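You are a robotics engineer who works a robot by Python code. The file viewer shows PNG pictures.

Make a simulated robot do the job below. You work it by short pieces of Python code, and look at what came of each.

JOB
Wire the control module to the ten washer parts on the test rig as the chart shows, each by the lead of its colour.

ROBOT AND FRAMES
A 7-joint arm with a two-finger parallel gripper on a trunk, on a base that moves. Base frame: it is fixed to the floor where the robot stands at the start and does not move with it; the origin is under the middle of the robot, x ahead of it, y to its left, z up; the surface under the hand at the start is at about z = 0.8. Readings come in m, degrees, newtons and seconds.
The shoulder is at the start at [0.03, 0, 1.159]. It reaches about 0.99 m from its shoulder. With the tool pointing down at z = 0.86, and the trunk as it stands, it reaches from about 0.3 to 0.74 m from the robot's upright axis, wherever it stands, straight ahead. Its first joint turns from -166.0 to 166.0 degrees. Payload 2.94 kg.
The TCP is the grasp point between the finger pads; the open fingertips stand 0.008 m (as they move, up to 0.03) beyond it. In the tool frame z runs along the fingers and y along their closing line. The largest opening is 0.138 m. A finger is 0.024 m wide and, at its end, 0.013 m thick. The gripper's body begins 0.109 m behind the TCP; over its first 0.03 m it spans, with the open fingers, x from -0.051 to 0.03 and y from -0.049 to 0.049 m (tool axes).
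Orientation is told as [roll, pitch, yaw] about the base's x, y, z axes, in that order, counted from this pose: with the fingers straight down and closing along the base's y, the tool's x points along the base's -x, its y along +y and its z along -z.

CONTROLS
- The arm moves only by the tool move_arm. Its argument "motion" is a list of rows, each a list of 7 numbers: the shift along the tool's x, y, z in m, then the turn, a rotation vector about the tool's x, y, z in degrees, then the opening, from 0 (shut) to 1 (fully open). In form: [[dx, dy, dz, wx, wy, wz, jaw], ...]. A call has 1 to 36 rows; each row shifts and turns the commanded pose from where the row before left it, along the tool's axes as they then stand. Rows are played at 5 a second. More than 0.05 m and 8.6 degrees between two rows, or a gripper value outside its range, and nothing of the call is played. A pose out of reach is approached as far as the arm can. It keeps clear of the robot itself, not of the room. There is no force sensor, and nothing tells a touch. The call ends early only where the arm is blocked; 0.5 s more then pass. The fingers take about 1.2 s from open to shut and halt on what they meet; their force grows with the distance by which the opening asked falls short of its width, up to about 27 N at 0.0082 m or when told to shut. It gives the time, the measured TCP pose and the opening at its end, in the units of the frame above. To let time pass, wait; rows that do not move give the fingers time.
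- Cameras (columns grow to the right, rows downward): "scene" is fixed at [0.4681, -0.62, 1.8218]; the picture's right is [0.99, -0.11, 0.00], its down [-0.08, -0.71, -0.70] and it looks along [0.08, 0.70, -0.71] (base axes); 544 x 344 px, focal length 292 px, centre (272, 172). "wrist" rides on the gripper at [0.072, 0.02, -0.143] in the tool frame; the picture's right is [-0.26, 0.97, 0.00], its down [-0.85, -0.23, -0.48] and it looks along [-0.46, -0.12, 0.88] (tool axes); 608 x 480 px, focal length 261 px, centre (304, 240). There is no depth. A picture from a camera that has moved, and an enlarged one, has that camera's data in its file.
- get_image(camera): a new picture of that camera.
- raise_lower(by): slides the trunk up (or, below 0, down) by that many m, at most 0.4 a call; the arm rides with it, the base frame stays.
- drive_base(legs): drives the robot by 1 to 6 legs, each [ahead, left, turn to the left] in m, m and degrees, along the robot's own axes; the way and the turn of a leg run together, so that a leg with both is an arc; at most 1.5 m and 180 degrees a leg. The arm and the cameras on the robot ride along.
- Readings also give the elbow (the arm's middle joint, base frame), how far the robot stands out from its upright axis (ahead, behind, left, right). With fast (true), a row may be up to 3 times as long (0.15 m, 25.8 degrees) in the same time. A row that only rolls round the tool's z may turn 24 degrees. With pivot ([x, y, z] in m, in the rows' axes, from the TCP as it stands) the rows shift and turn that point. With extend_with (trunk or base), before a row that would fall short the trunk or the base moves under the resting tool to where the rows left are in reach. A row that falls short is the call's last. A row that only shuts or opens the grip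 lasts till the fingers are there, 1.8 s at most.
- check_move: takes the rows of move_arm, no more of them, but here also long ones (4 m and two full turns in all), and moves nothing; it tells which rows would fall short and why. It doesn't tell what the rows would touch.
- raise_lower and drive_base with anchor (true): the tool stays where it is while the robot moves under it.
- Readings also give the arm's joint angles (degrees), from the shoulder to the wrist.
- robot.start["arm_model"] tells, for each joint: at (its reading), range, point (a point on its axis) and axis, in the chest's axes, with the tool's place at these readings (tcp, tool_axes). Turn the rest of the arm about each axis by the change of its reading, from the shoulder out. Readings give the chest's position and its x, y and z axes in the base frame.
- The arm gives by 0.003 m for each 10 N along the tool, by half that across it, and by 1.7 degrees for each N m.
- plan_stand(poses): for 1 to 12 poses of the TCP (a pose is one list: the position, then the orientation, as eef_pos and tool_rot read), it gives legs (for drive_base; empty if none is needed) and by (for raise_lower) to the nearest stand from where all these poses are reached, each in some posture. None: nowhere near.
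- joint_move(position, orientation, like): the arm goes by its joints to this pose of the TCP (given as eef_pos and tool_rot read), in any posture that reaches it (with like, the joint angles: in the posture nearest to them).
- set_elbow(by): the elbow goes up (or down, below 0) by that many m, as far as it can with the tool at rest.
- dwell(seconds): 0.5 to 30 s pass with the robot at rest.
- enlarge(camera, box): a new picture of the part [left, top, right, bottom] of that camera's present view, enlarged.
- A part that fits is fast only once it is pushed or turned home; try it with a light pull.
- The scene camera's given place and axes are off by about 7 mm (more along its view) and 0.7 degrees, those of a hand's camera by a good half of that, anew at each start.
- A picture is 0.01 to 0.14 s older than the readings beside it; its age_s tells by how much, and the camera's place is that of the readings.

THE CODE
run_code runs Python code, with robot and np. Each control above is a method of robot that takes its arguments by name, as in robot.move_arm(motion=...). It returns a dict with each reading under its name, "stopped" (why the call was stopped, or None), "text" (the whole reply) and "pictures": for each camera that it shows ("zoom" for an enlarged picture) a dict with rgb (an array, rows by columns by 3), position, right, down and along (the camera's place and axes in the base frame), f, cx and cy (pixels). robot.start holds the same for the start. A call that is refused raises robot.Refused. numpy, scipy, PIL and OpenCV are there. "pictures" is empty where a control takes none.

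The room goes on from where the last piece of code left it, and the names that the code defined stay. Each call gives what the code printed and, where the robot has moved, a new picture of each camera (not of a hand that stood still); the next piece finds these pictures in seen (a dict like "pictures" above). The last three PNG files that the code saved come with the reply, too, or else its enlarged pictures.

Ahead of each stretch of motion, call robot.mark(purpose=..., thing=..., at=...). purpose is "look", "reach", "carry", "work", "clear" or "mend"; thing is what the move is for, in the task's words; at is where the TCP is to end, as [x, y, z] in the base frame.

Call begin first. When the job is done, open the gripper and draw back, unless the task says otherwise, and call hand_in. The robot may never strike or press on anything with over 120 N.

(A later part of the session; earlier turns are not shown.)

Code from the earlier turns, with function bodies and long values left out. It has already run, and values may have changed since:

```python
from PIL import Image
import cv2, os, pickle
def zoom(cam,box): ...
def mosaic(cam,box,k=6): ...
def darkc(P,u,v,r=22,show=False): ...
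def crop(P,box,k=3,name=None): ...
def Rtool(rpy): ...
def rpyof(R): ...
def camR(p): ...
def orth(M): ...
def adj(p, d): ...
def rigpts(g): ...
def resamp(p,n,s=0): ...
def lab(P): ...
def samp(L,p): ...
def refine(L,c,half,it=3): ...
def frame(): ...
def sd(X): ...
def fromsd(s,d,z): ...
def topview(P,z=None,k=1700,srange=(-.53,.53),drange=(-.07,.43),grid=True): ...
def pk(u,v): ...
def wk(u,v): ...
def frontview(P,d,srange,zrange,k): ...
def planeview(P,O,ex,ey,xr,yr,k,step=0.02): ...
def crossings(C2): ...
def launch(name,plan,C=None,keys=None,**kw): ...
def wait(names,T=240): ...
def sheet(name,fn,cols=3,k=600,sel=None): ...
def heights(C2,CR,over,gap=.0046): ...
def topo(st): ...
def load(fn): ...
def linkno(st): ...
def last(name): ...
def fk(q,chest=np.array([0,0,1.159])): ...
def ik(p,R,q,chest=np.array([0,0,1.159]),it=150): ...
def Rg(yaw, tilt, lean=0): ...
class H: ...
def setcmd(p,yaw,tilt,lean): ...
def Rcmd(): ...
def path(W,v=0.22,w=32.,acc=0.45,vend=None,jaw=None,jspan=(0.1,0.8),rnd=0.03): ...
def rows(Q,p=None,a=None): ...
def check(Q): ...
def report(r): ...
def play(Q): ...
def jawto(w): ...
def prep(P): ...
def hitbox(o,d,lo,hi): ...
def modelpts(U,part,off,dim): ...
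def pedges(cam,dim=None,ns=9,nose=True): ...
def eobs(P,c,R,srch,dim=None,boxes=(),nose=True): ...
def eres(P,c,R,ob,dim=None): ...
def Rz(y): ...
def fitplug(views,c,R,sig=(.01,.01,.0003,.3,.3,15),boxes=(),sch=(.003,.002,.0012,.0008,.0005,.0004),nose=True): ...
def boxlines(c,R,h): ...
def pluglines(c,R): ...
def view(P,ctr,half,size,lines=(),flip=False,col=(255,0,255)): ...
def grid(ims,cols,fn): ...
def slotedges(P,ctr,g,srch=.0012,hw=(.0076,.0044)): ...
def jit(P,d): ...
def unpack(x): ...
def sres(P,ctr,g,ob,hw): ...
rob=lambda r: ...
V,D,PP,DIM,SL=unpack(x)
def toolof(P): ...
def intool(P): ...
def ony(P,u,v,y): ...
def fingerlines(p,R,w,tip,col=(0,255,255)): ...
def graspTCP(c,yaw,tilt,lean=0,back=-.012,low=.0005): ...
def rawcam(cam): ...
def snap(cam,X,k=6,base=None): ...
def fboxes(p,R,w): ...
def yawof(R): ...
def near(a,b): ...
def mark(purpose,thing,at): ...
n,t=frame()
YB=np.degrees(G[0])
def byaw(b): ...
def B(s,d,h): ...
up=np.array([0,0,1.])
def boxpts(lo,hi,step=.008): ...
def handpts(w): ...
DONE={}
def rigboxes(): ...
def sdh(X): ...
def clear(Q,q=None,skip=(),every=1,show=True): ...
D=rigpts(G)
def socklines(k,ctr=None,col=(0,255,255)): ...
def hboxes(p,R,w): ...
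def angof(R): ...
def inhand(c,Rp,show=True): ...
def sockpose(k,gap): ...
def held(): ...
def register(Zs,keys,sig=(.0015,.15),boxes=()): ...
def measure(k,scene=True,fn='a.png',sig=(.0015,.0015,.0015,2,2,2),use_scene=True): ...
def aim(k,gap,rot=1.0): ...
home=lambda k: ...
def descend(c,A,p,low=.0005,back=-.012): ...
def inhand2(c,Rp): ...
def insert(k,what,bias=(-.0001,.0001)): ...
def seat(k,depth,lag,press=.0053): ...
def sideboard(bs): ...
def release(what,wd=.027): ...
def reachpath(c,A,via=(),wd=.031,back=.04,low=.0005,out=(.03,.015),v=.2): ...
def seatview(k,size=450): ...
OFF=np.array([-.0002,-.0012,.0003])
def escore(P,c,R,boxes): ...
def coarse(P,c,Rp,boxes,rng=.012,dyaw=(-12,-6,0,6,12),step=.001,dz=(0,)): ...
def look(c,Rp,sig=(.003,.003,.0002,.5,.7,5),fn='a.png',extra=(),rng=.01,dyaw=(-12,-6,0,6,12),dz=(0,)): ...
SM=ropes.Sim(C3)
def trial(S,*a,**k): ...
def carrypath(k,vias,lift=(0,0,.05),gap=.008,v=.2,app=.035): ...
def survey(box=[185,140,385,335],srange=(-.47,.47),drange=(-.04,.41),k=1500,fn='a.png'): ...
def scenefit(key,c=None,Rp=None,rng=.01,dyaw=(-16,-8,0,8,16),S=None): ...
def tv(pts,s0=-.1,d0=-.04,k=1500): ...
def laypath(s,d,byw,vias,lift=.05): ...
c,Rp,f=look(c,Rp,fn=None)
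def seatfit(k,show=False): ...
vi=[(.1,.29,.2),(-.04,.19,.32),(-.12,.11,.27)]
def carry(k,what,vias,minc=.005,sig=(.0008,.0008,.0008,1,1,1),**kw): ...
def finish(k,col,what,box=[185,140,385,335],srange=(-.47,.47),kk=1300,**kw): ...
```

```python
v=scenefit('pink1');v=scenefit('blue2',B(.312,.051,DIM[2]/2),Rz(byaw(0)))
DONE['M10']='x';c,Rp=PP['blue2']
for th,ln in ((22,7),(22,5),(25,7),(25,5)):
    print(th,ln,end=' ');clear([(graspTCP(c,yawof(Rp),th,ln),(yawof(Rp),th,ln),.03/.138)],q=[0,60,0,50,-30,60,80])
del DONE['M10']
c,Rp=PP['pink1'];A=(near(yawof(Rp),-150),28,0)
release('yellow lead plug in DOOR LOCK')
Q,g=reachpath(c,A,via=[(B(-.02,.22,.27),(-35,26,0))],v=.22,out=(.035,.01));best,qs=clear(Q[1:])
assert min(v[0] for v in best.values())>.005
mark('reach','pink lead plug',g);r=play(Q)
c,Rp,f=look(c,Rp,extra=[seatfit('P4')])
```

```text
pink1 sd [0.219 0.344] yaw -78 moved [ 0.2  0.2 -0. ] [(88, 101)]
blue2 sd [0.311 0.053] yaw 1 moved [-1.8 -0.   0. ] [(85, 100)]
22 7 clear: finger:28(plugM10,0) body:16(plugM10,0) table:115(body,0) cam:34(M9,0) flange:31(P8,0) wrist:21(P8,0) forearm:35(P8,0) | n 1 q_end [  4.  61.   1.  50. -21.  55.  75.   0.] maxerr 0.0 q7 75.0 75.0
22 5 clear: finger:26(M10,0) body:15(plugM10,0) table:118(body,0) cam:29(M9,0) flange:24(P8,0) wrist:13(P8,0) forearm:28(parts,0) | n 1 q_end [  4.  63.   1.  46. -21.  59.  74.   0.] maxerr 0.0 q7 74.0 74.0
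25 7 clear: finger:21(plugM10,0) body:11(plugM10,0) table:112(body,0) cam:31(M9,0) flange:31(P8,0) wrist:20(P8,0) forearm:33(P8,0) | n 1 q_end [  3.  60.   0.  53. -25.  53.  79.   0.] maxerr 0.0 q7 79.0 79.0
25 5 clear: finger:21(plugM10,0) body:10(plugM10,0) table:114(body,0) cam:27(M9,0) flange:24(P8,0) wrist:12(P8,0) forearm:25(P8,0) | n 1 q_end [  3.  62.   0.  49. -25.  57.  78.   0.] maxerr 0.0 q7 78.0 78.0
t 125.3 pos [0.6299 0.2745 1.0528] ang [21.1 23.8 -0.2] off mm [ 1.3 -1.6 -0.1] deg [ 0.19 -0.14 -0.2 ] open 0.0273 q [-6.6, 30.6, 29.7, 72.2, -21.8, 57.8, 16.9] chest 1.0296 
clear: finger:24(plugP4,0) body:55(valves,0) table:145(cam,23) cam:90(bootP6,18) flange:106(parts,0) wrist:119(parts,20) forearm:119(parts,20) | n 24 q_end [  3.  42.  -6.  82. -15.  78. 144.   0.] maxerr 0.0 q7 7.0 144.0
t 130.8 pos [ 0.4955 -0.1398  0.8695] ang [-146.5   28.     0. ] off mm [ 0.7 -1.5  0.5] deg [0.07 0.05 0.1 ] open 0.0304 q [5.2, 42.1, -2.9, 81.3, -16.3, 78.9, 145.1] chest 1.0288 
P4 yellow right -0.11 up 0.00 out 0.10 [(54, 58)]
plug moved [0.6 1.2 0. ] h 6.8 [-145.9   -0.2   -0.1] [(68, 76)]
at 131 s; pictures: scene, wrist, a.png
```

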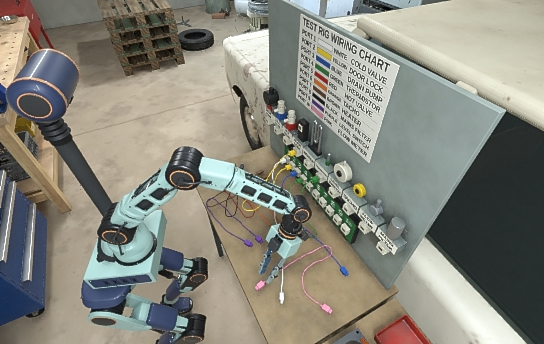

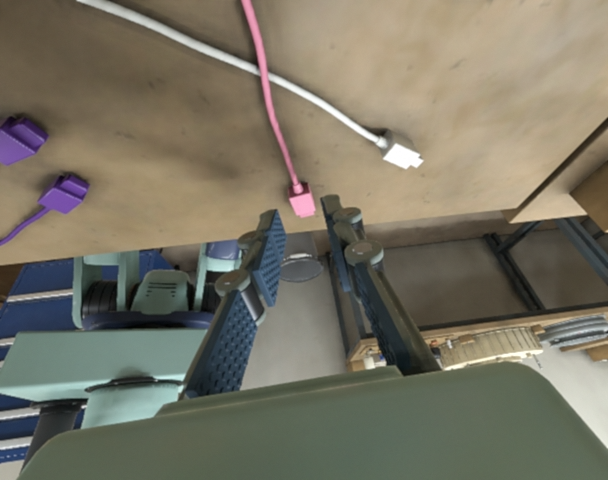

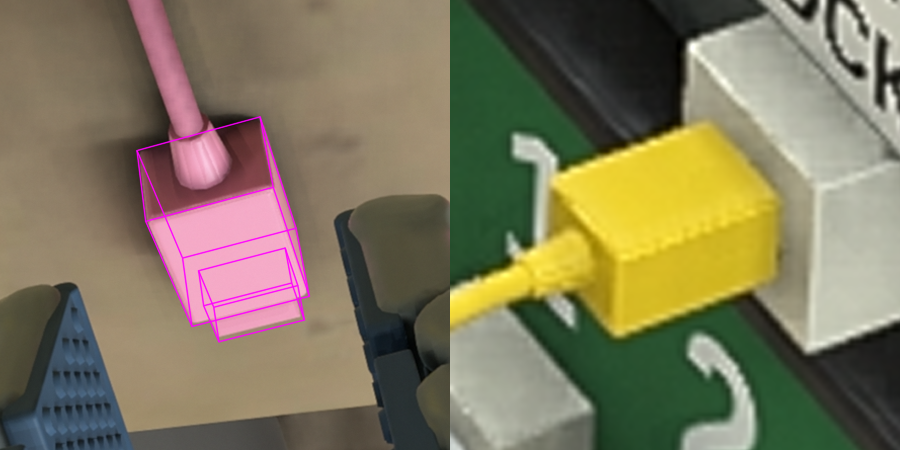

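```python
r=descend(c,(near(yawof(Rp),-150),28,0),H.lp);inhand2(c,Rp)
vi=[(.225,.25,.12),(.22,.14,.135)]
SM.move('pink1','M',via=vi)
e,ea=carry('M10','pink lead plug to port 10',[v+(u,) for v,u in zip(vi,(.35,.85))],lift=(0,-.01,.04))
```

```text
t 133.0 pos [ 0.479  -0.1489  0.834 ] ang [-145.9   28.     0. ] off mm [ 0.8  0.7 -1. ] deg [-0.02 -0.13 -0.02] open 0.018 q [5.4, 42.6, -3.7, 87.0, -16.8, 72.2, 145.7] chest 1.0288 
in hand [-2.  -0.2 30.2] prior [-1.6  0.4 30.1] yaw,tilt,lean [-0.3 27.5  0.2] [(25, 74)]
clear: finger:21(M9,25) body:42(P8,25) table:118(cam,0) cam:108(bootP6,7) flange:97(parts,25) wrist:104(parts,25) forearm:118(parts,25) | n 26 q_end [ 10.  42.   2.  69.  17.  45. -39.   0.] maxerr 0.0 q7 -40.0 144.0
t 138.7 pos [ 0.7453 -0.0474  0.9318] ang [21.  27.5  0.2] off mm [ 0.8 -0.4  0.5] deg [-0.1  -0.19 -0.16] open 0.0185 q [31.8, 48.6, 42.2, 69.8, -24.4, 45.9, -15.3] chest 1.0291 
wrist reg [-0.57  0.52 -0.51 -0.06 -0.08  0.09] {'M8': 24, 'M7': 24, 'M6': 24}
scene reg [0.03 0.05 0.02] {'M10': 18, 'P8': 20}
nose: right 0.04 up 1.32 gap 8.32 mm; yaw,pitch,roll [-0.7 -0.6 -0.2] [(32, 74), (13, 80)] hand [-2.1 -0.2 30. ] moved [-0.1 -0.  -0.2] [ 0.3 27.1  0.3] off [-0.7 -1.1  1.2]
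at 139 s; pictures: scene, wrist, a.png
```

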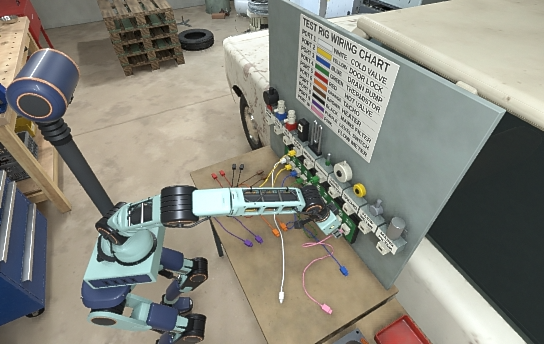

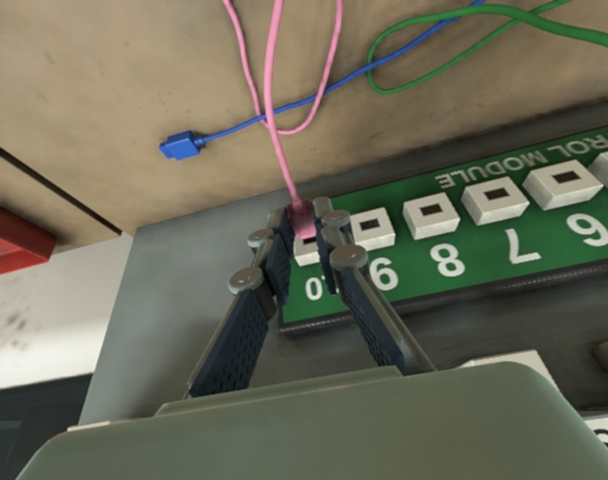

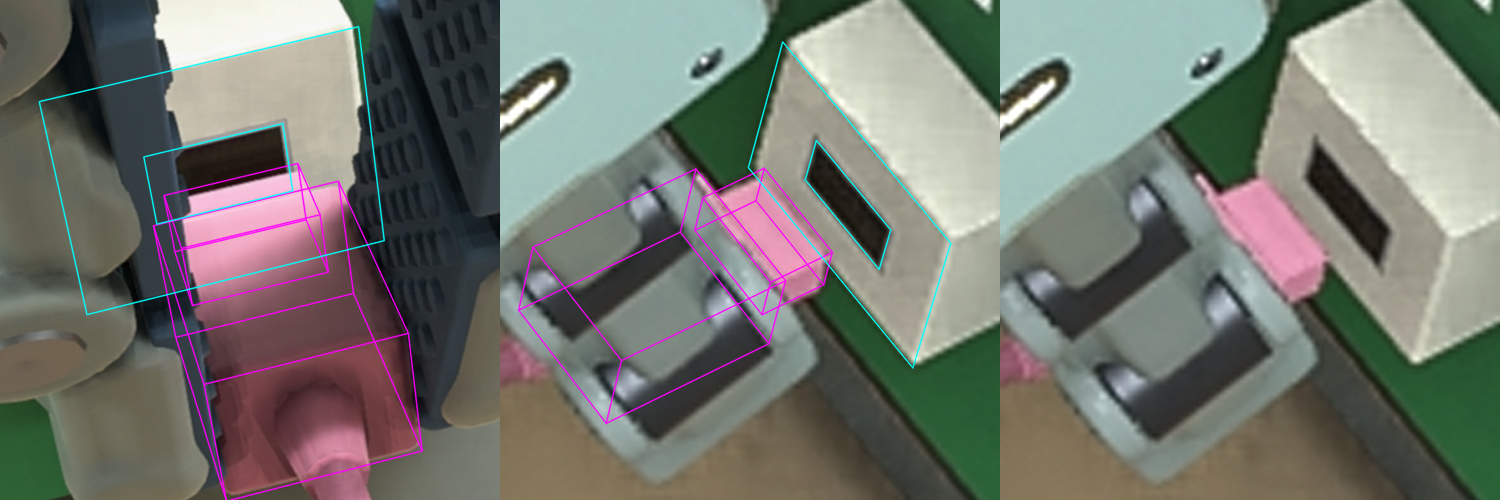

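```python
finish('M10','pink','pink lead plug into port 10',box=[280,220,385,335],srange=(0,.47),bias=(-.0002,.0006))
```

```text
t 140.2 pos [ 0.7584 -0.0424  0.9314] ang [21.4 27.1  0.3] off mm [-2.8 -1.7  1.4] deg [0.03 0.28 0.01] open 0.0185 q [29.6, 51.1, 41.8, 64.5, -24.5, 49.6, -16.2] chest 1.0287 
wrist reg [-0.67 -0.7  -1.14 -0.01 -0.07  0.04] {'M9': 15, 'M8': 24, 'M7': 24, 'M6': 24}
nose: right 0.26 up 0.64 gap -1.46 mm; yaw,pitch,roll [-0.1  0.5  0. ] [(30, 74)] hand [-2.  -0.2 30. ] moved [ 0.1  0.  -0. ] [ 0.3 27.3  0.4] off [-4.  -3.   1.6]
  lag 3.7
t 141.9 pos [ 0.7609 -0.0414  0.9314] ang [21.4 27.1  0.3] off mm [1.1 0.3 1.8] deg [ 0.05 -0.25  0.02] open 0.0179 q [28.9, 51.5, 41.5, 63.7, -24.6, 49.3, -16.1] chest 1.0289 
wrist reg [ 0.14  0.78 -0.51  0.06 -0.05 -0.02] {'M9': 24, 'M8': 24, 'M7': 24, 'M6': 24}
scene reg [0. 0. 0.] {}
nose: right -0.06 up 0.43 gap -8.94 mm; yaw,pitch,roll [-0.1  0.1 -0.1] [(27, 74)] hand [-2.  -0.2 30. ] moved [-0. -0. -0.] [ 0.3 27.2  0.4] off [ 0.2 -1.   1.1]
  pull lag -0.8
at 142 s; pictures: scene, wrist, a.png
```

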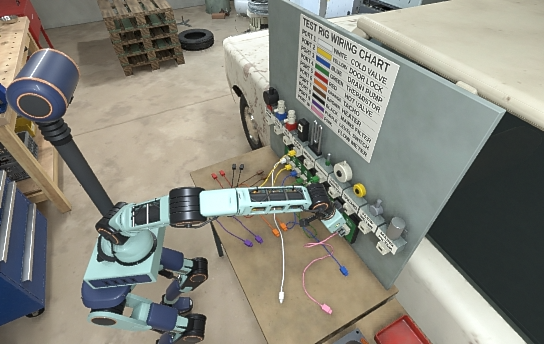

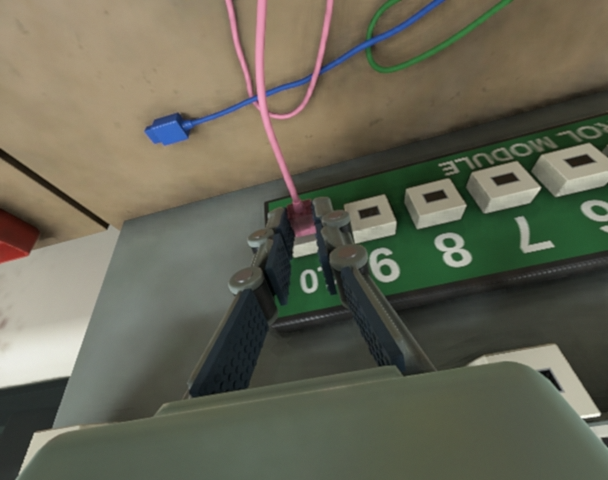

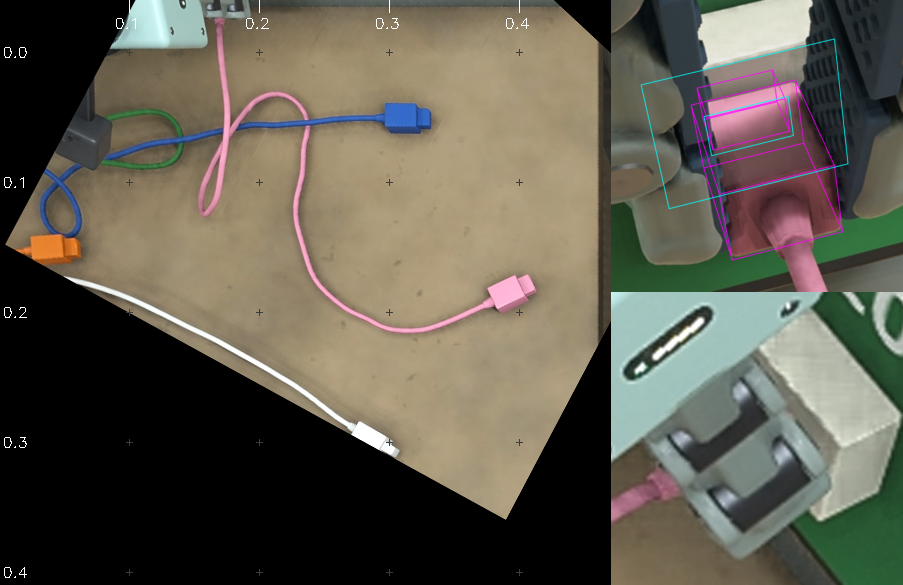

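```python
c,Rp=PP['blue2'];A=(yawof(Rp),22,6)
release('pink lead plug in port 10')
Q,g=reachpath(c,A,via=[(B(.265,.105,.15),(-35,24,4))],low=.0016,out=(.03,.005));best,qs=clear(Q[1:])
assert min(v[0] for v in best.values())>.005
mark('reach','blue lead, second plug',g);r=play(Q)
c,Rp,f=look(c,Rp);print(H.r['elbow'])
```

```text
t 142.7 pos [ 0.7617 -0.0411  0.9314] ang [21.4 27.1  0.3] off mm [ 0.2 -0.1  1.8] deg [ 0.13 -0.22 -0.03] open 0.0274 q [28.9, 51.5, 41.6, 63.7, -24.5, 49.1, -16.1] chest 1.0289 
clear: finger:20(bootM10,0) body:16(P8,13) table:154(body,13) cam:28(P7,13) flange:30(P8,13) wrist:33(parts,13) forearm:36(parts,13) | n 14 q_end [  2.  57.  -2.  51. -19.  59.  74.   0.] maxerr 0.0 q7 -32.0 74.0
t 146.2 pos [ 0.756  -0.117   0.8722] ang [-67.9  22.    6. ] off mm [2.  1.  1.2] deg [ 0.14  0.12 -0.  ] open 0.0307 q [5.9, 57.5, 7.5, 50.0, -27.5, 60.6, 77.6] chest 1.0294 
plug moved [-0.2 -0.3  0.1] h 6.8 [-69.3   0.4   0.1] [(44, 58)]
[0.3537, -0.0305, 1.1939]
at 146 s; pictures: scene, wrist, a.png
```

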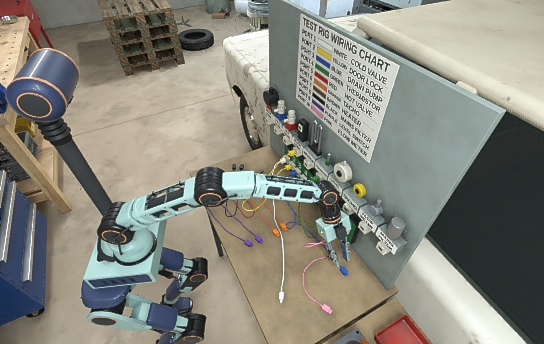

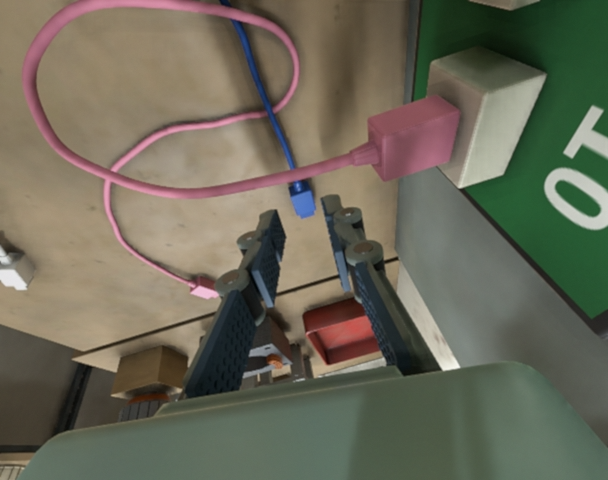

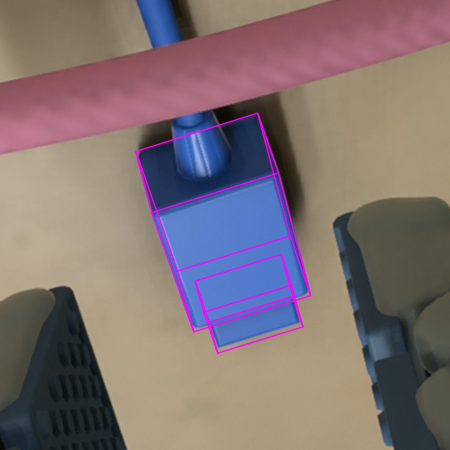

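```python
r=descend(c,(yawof(Rp),22,6),H.lp,low=.0016);inhand2(c,Rp)
p1,A1=sockpose('P1',.008);print(A1);clear([(p1+.017*n,A1,0)],q=[-45,40,0,60,-10,60,30],skip=('P1',))
def viaposes(vias,A1):
    return [(B(s,d,h)-Rg(*(H.a+(A1-H.a)*u))@H.hc,H.a+(A1-H.a)*u) for s,d,h,u in vias]
Q=path([(H.p+.025*up-.015*n,H.a)]+viaposes([(.30,.15,.04,0),(.22,.235,.055,.15),(.07,.25,.17,.5),(-.06,.23,.25,.85)],A1),v=.18,w=40,rnd=[.02,.06,.06,.08]);best,qs=clear(Q)
assert min(v[0] for v in best.values())>.005
mark('carry','blue lead plug to DRAIN PUMP',p1);r=play(Q)
```

```text
t 148.3 pos [ 0.7647 -0.13    0.8346] ang [-69.3  22.    6. ] off mm [ 1.1 -0.8  0.3] deg [ 0.04 -0.21 -0.13] open 0.018 q [6.3, 62.2, 6.4, 47.1, -27.4, 58.6, 78.6] chest 1.0294 
in hand [-0.4 -0.2 29.5] prior [-1.   0.4 29.7] yaw,tilt,lean [-0.4 22.5  4.3] [(21, 76)]
[20.7908 22.4521  4.3286]
clear: finger:10(valves,0) body:11(valves,0) table:336(body,0) cam:104(valves,0) flange:72(parts,0) wrist:84(parts,0) forearm:108(parts,0) | n 1 q_end [-47.  43.   0.  48.  -7.  68.  29.   0.] maxerr 0.0 q7 29.0 29.0
clear: finger:31(plugM10,0) body:19(P8,0) table:124(body,0) cam:36(M9,0) flange:30(P8,0) wrist:21(P8,0) forearm:35(parts,0) | n 18 q_end [-17.  -5.   1. 111.   0.  52.  11.   0.] maxerr 0.0 q7 11.0 77.0
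t 153.0 pos [0.4612 0.1378 1.0789] ang [ 7.3 22.4  4.6] off mm [-0.4  0.5 -0. ] deg [-0.3  -0.22  0.17] open 0.0 q [-16.9, -5.3, 0.9, 110.7, 0.0, 51.6, 11.3] chest 1.0284
at 153 s; pictures: scene, wrist, 669_zoom.png
```

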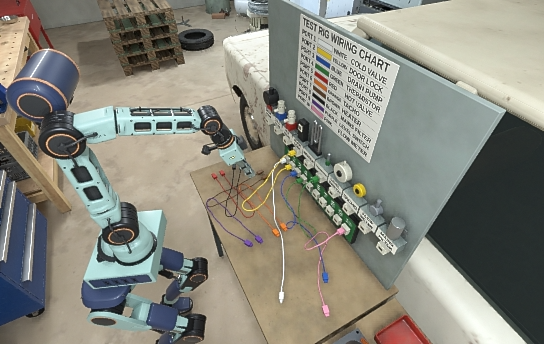

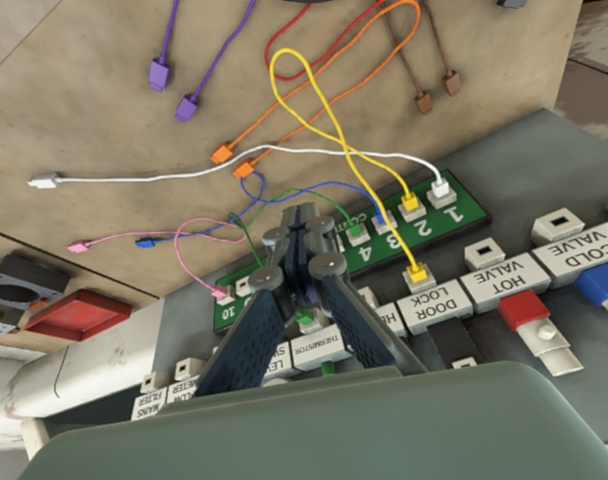

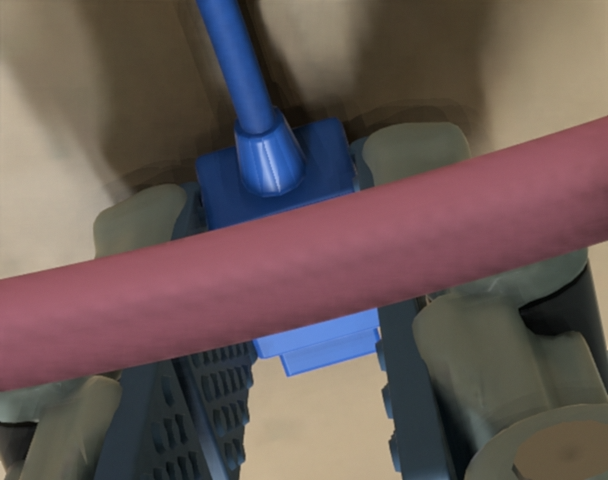

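```python
im=survey(box=[270,200,385,335],srange=(-.05,.47),drange=(-.04,.33),k=1800,fn=None)
Wz=snap('wrist',B(.24,.09,.02),k=3.5)
Sz=snap('scene',B(.24,.08,.03))
Image.fromarray(im).save('a.png')
grid([view(Wz,B(.24,.09,.02),.15,700,flip=True),view(Sz,B(.24,.08,.03),.11,700)],2,'b.png')
```

```text
at 153 s; pictures: a.png, b.png
```

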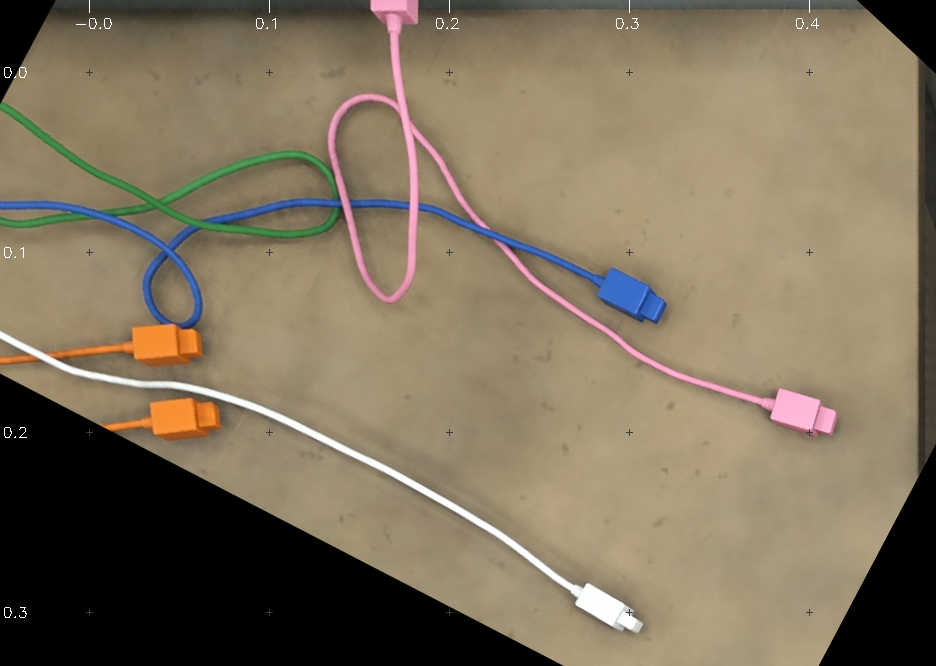

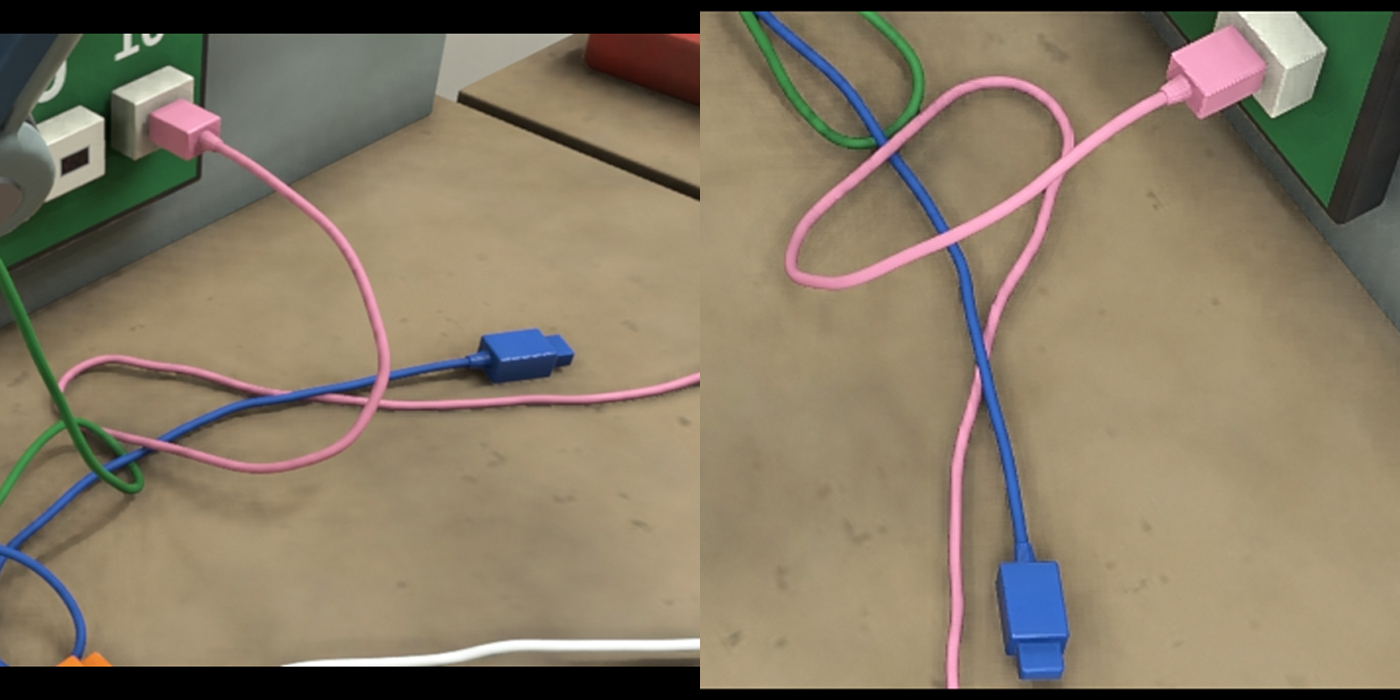

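```python
Wz=snap('wrist',H.p+.03*Rcmd()[:,2]);p,R=Wz['tool'];print(p-H.p)
p=H.p+OFF;Sz=snap('scene',p+.01*R[:,2])
L=[]
for y,col in ((0,(255,0,0)),(-.013,(0,255,255))):
    for z in (.02,.025,.03): L.append((p+R@[-.012,y,z],p+R@[.012,y,z],col))
    for x_ in (-.012,.012): L.append((p+R@[x_,y,.0],p+R@[x_,y,.03],col))
p2,_=Wz['tool'];L2=[(p2+R@[.012,-.013,z],p2+R@[.012,.013,z],(255,0,0)) for z in (.02,.025,.03)]
grid([view(Sz,p+.015*R[:,2],.035,600,L),view(Sz,p+.015*R[:,2],.035,600),view(Wz,p2+.025*R[:,2],.022,600,L2)],3,'a.png')
```

```text
[-0.0001  0.0014  0.002 ]
at 153 s; pictures: a.png
```

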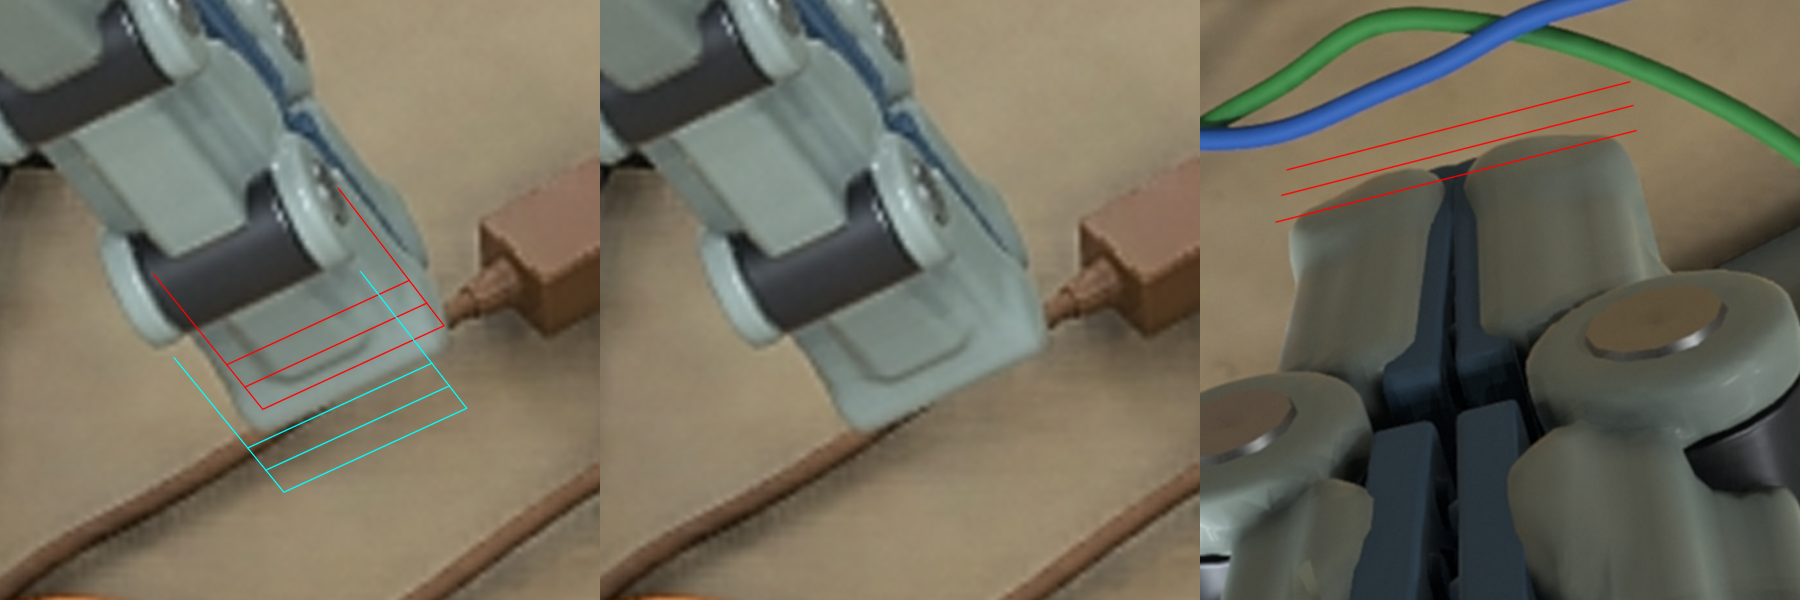

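```python
TIP=0.0255
for fn in ('lib5.py',):
    s=open(fn).read().replace('.028])','.0245])');exec(s);open(fn,'w').write(s)
s=open('lib4.py').read().replace('w/2+.013,.029]','w/2+.013,.025]').replace('DONE={}\n','');exec(s);open('lib4.py','w').write(s)
v=scenefit('blue2',B(.297,.123,DIM[2]/2),Rz(byaw(-25)));v=scenefit('pink2',B(.393,.187,DIM[2]/2),Rz(byaw(-14)))
c,Rp=PP['blue2']
for th in (22,25,28):
    print(th,end=' ');clear([(graspTCP(c,yawof(Rp),th,0,low=.002),(yawof(Rp),th,0),.03/.138)],q=[0,60,0,50,-30,60,80])
    Rr=Rg(YB,th);print('   P1',end=' ');clear([(graspTCP(D['P1']-.012*n,YB,th,0,low=.002),(YB,th,0),0)],q=[-45,40,0,60,-10,60,30],skip=('P1',))
```

```text
blue2 sd [0.3   0.125] yaw -27 moved [-1.2 -3.2  0. ] [(90, 104)]
pink2 sd [0.394 0.19 ] yaw -18 moved [-2.9 -2.2 -0. ] [(91, 103)]
22 clear: finger:53(bootM10,0) body:34(plugM10,0) table:120(body,0) cam:21(plugM10,0) flange:34(P8,0) wrist:16(P8,0) forearm:23(parts,0) | n 1 q_end [  3.  64.  -1.  43. -22.  75.  98.   0.] maxerr 0.0 q7 98.0 98.0
   P1 clear: finger:13(valves,0) body:10(valves,0) table:337(body,0) cam:102(valves,0) flange:69(valves,0) wrist:81(parts,0) forearm:105(parts,0) | n 1 q_end [-49.  46.  -0.  43. -10.  72.  29.   0.] maxerr 0.0 q7 29.0 29.0
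25 clear: finger:46(bootM10,0) body:27(plugM10,0) table:115(cam,0) cam:18(plugM10,0) flange:28(P8,0) wrist:9(P8,0) forearm:14(P8,0) | n 1 q_end [  2.  65.  -1.  43. -25.  76. 100.   0.] maxerr 0.0 q7 100.0 100.0
   P1 clear: finger:14(valves,0) body:18(valves,0) table:333(cam,0) cam:111(valves,0) flange:76(valves,0) wrist:91(parts,0) forearm:115(parts,0) | n 1 q_end [-49.  42.  -0.  50. -12.  66.  31.   0.] maxerr 0.0 q7 31.0 31.0
28 clear: finger:39(bootM10,0) body:20(plugM10,0) table:107(cam,0) cam:14(M9,0) flange:23(P8,0) wrist:3(P8,0) forearm:8(P8,0) | n 1 q_end [  1.  65.  -2.  42. -27.  76. 102.   0.] maxerr 0.0 q7 102.0 102.0
   P1 clear: finger:16(valves,0) body:26(valves,0) table:325(cam,0) cam:119(valves,0) flange:83(valves,0) wrist:99(valves,0) forearm:125(parts,0) | n 1 q_end [-50.  39.  -0.  56. -15.  61.  33.   0.] maxerr 0.0 q7 33.0 33.0
at 153 s; pictures: 685_zoom.png, 686_zoom.png
```

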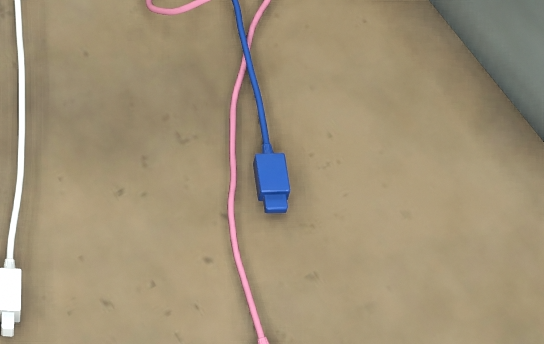

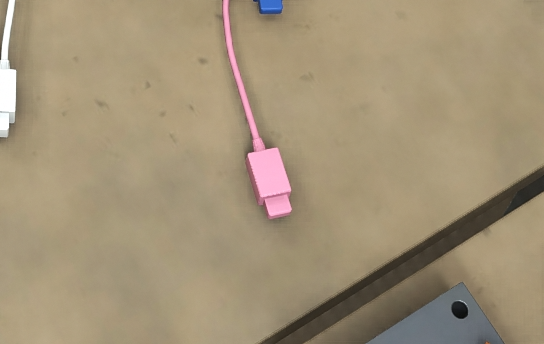

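```python
def reach2(c,A,via=(),wd=.031,back=.04,low=.0005,out=(.03,.015),v=.2,vert=.6,front=.01):
    g=graspTCP(c,*A,low=low)-OFF;Rr=Rg(*A);u=-Rr[:,2]*(1-vert)+up*vert;u/=np.linalg.norm(u);pre=g+back*u
    W=([(H.p-out[0]*Rcmd()[:,2]-out[1]*n,H.a)] if out else [])+list(via)+[(pre+.035*u-front*n,A),(pre,A)]
    return path(W,v=v,w=40,jaw=wd/.138,jspan=(.25,.7),rnd=([.02] if out else [])+[.06]*len(via)+[.03]),g
A=(yawof(Rp),23,0)
Q,g=reach2(c,A,via=[(B(.2,.2,.19),(-60,23,0))],wd=.029,low=.002,out=None,front=.025);best,qs=clear(Q)
assert min(v[0] for v in best.values())>.005
mark('mend','dropped blue lead plug',g);r=play(Q)
c,Rp,f=look(c,Rp)
```

```text
clear: finger:57(bootM10,16) body:19(P8,16) table:158(body,16) cam:16(P8,16) flange:35(P8,16) wrist:17(parts,16) forearm:17(parts,16) | n 17 q_end [  2.  63.  -1.  40. -22.  80.  98.   0.] maxerr 0.0 q7 13.0 98.0
t 156.9 pos [ 0.7023 -0.1377  0.8712] ang [-96.1  23.    0. ] off mm [ 1.   0.5 -0.2] deg [-0.02 -0.18 -0.24] open 0.0288 q [-2.9, 63.3, -16.5, 40.1, -8.4, 78.2, 93.3] chest 1.0285 
plug moved [-0.3 -0.5  0. ] h 6.8 [-95.6   0.8  -0. ] [(60, 78)]
at 157 s; pictures: scene, wrist, a.png
```

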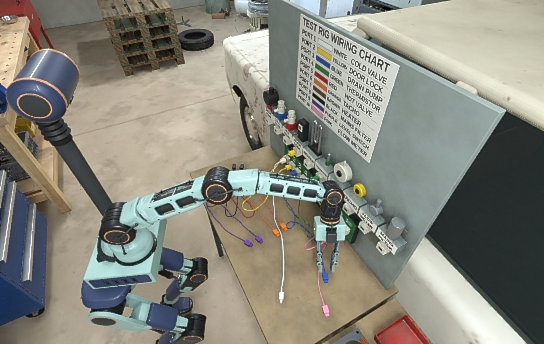

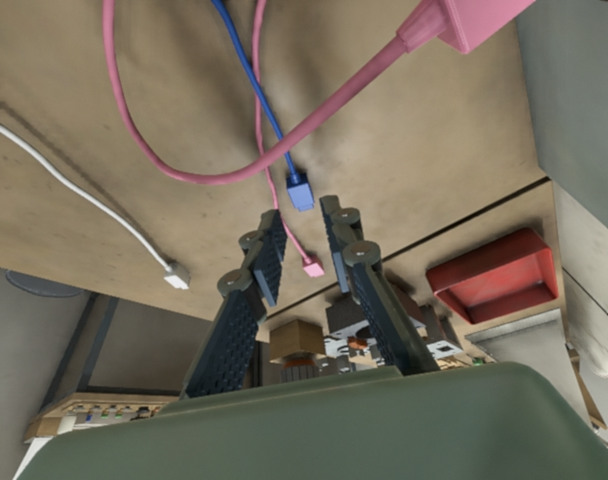

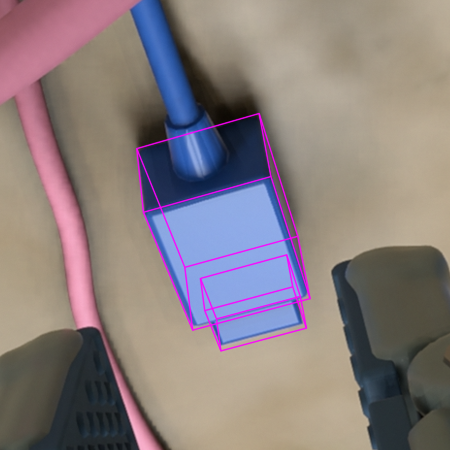

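```python
r=descend(c,(yawof(Rp),23,0),H.lp,low=.0015);inhand2(c,Rp)
Image.fromarray(H.hview).save('a.png')
assert .016<r['opening']<.0195
p1,A1=sockpose('P1',.008)
Q=path([(H.p+.028*up-.012*n,H.a)]+viaposes([(.25,.235,.045,.1),(.12,.29,.085,.4),(-.03,.26,.21,.8)],A1),v=.17,w=40,rnd=[.02,.06,.08]);best,qs=clear(Q)
assert min(v[0] for v in best.values())>.005
mark('carry','blue lead plug to DRAIN PUMP',p1);r=play(Q)
```

```text
t 158.9 pos [ 0.7014 -0.1449  0.8315] ang [-95.6  23.    0. ] off mm [-1.2 -0.   3.7] deg [-0.04 -0.37 -0.17] open 0.018 q [-2.7, 64.7, -16.6, 43.5, -8.4, 73.3, 93.7] chest 1.029 
in hand [-1.1  0.6 25.4] prior [-1.1  0.4 25.4] yaw,tilt,lean [-0.1 23.7  0.6] [(9, 76)]
clear: finger:54(bootM10,0) body:36(P8,0) table:125(body,0) cam:27(plugM10,0) flange:36(P8,0) wrist:19(P8,0) forearm:24(parts,0) | n 17 q_end [-18.  -7.   0. 121. -11.  45.  27.   0.] maxerr 0.0 q7 27.0 98.0
t 162.6 pos [0.4441 0.102  1.0346] ang [-2.2 23.6  0.5] off mm [ 0.7 -0.5 -0.1] deg [ 0.16 -0.22  0.01] open 0.0186 q [-26.7, -7.5, -7.2, 120.7, -12.7, 45.0, 28.9] chest 1.0285
at 163 s; pictures: scene, wrist, a.png
```

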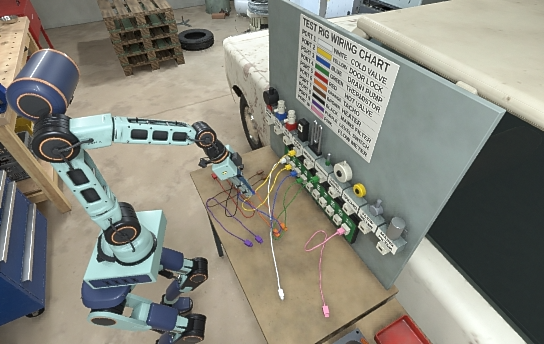

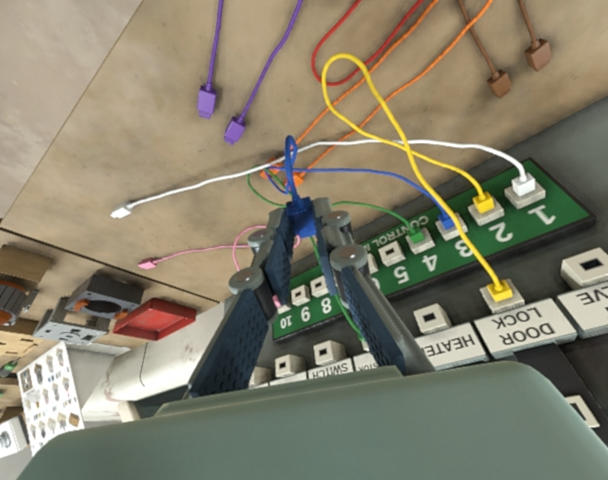

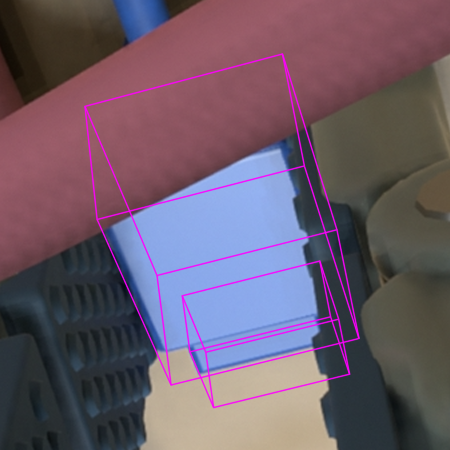

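```python
Wz=snap('wrist',held()[0]);p,R=Wz['tool'];w=H.r['opening'];res=[]
Sz=snap('scene',held()[0]);Sz=dict(Sz);Sz['position']=Sz['position']+(p-H.p-OFF)
for dz in (0,.003,.005):
  for dx in (-.002,0,.002):
    for dp in (-6,0,6,12):
        res.append(fitplug([Wz],p+R@(np.array([-.0012+dx,0,.0254+dz])),R@Rg(0,23+dp,0).T,sig=(.0015,.0015,.0015,1.5,3,1.5),boxes=hboxes(p,R,w),sch=(.001,.0008,.0005,.0004)))
res.sort(key=lambda r:-r[2][0][0])
for c,Rp,inl in res[:5]: print((R.T@(c-p)*1e3).round(1),angof(Rp.T@R).round(1),inl)
c,Rp,inl=res[0]
grid([view(Wz,c,.022,500,pluglines(c,Rp)),view(Sz,c,.03,500,pluglines(c,Rp)),view(Sz,B(.03,.15,.03),.1,500)],3,'a.png')
```

```text
[ 1.3  0.1 25.9] [ 1.  24.6  0.3] [(33, 76)]
[ 1.1  0.1 25.3] [ 1.2 19.2  0.8] [(31, 77)]
[ 0.9  0.  27.7] [ 0.5 22.5  0.5] [(30, 76)]
[ 1.3 -0.1 28.4] [ 1.3 30.  -0.6] [(30, 73)]
[ 1.4  0.2 25.3] [ 1.1 25.3  0.3] [(29, 76)]
at 163 s; pictures: a.png
```

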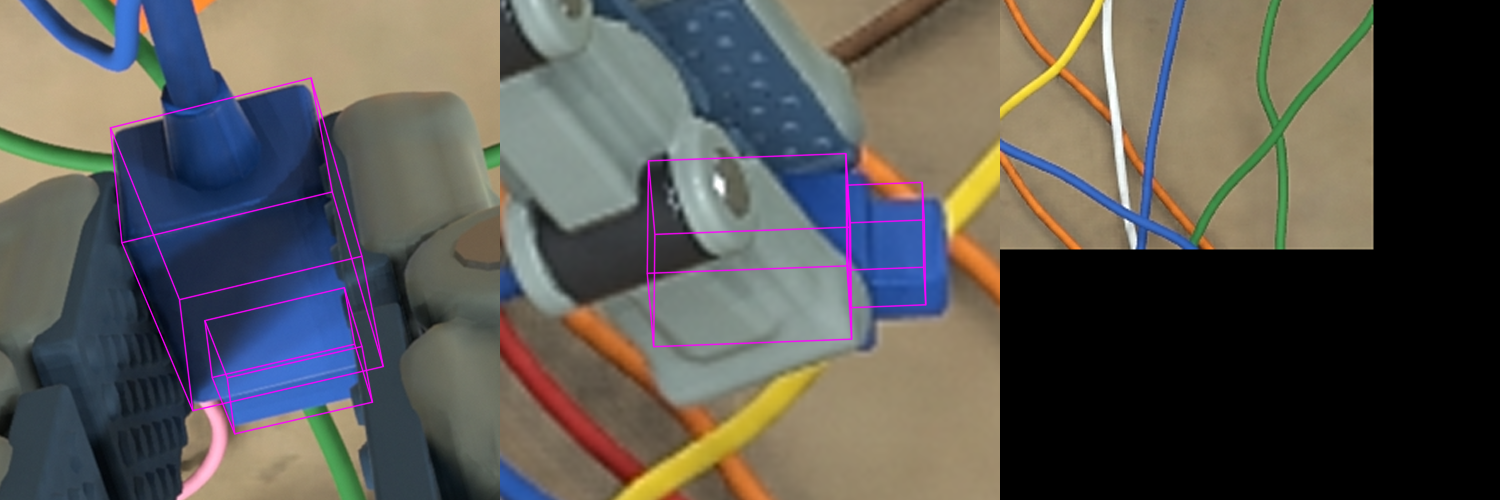

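```python
res=[]
for dz in (.0275,.029):
    for dp in (-3,0,3): res.append(fitplug([Wz,Sz],p+R@np.array([.0003,0,dz]),R@Rg(0,23+dp,0).T,sig=(.0015,.0015,.0015,1.5,3,1.5),boxes=hboxes(p,R,w),sch=(.001,.0008,.0005,.0004)))
res.sort(key=lambda r:-r[2][0][0]-r[2][1][0])
for c,Rp,inl in res[:4]: print((R.T@(c-p)*1e3).round(1),angof(Rp.T@R).round(1),inl)
c,Rp,inl=res[0];H.hc,H.hR=R.T@(c-p),R.T@Rp
L=[]
for y,col in ((.0092,(255,0,0)),(-.0215,(0,255,255))):
    for z in (.02,.025,.03): L.append((p+R@[-.012,y,z],p+R@[.012,y,z],col))
    for x_ in (-.012,.012): L.append((p+R@[x_,y,.0],p+R@[x_,y,.03],col))
grid([view(Sz,c,.026,650,pluglines(c,Rp)+L),view(Sz,c,.026,650)],2,'a.png')
```

```text
[-0.1 -0.4 29.7] [ 0.6 22.1 -0.1] [(29, 76), (52, 99)]
[-0.1 -0.4 29.6] [ 0.6 22.2 -0.1] [(28, 76), (52, 99)]
[-0.2 -0.3 29.5] [-0.2 24.2  0. ] [(26, 76), (54, 99)]
[-0.2 -0.4 29.3] [ 0.6 23.9 -0. ] [(28, 76), (50, 99)]
at 163 s; pictures: a.png
```

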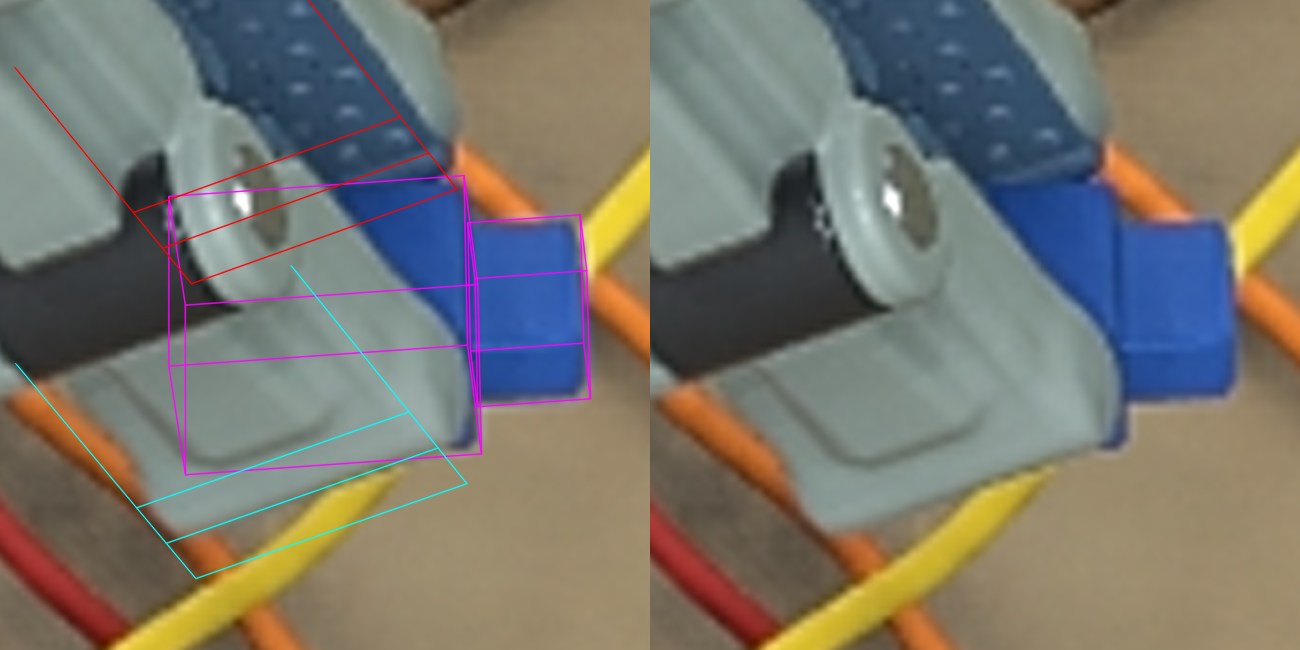

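```python
TIP=0.030
s=open('lib5.py').read().replace('.0245])','.028])');exec(s);open('lib5.py','w').write(s)
s=open('lib4.py').read().replace('w/2+.013,.025]','w/2+.013,.029]');exec(s);open('lib4.py','w').write(s)
H.hc=np.array([-.0001,-.0002,.0294]);H.hR=Rg(.3,23.2,0).T
p1,A1=sockpose('P1',.008)
Q=path(viaposes([(-.18,.2,.265,.8),(-.34,.125,.245,1)],A1)+[(p1-.035*n,A1),(p1,A1)],v=.16,w=40,vend=(.012,.045),rnd=[.08,.06,.025]);best,qs=clear(Q,skip=('P1',))
assert min(v[0] for v in best.values())>.005 and qs[:,7].max()<2
r=play(Q)
e,ea=measure('P1',sig=(.0008,.0008,.0008,1,1.5,1))
```

```text
clear: finger:27(valves,16) body:30(valves,16) table:323(body,0) cam:123(valves,16) flange:87(valves,16) wrist:102(parts,16) forearm:125(parts,16) | n 17 q_end [-50.  40.   0.  52. -12.  68.  31.   0.] maxerr 0.0 q7 25.0 34.0
t 166.4 pos [0.525  0.5035 1.0528] ang [21.5 23.2  0. ] off mm [ 1.7 -0.5 -0.7] deg [0.01 0.22 0.12] open 0.0183 q [-45.8, 40.8, 7.9, 51.3, -17.4, 68.5, 32.9] chest 1.0285 
wrist reg [ 1.   -0.69 -0.45 -0.01 -0.04 -0.03] {'P1': 7, 'P2': 15, 'P3': 24, 'M5': 20}
scene reg [0.03 0.05 0.05] {'P1': 12, 'P2': 14}
nose: right 0.73 up -0.68 gap 7.28 mm; yaw,pitch,roll [ 0.2 -0.2 -0.1] [(28, 76), (15, 78)] hand [ 0.1 -0.2 29. ] moved [ 0.2 -0.  -0.4] [ 0.1 22.9  0.1] off [ 1.2 -1.5 -0.7]
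at 167 s; pictures: scene, wrist, a.png
```

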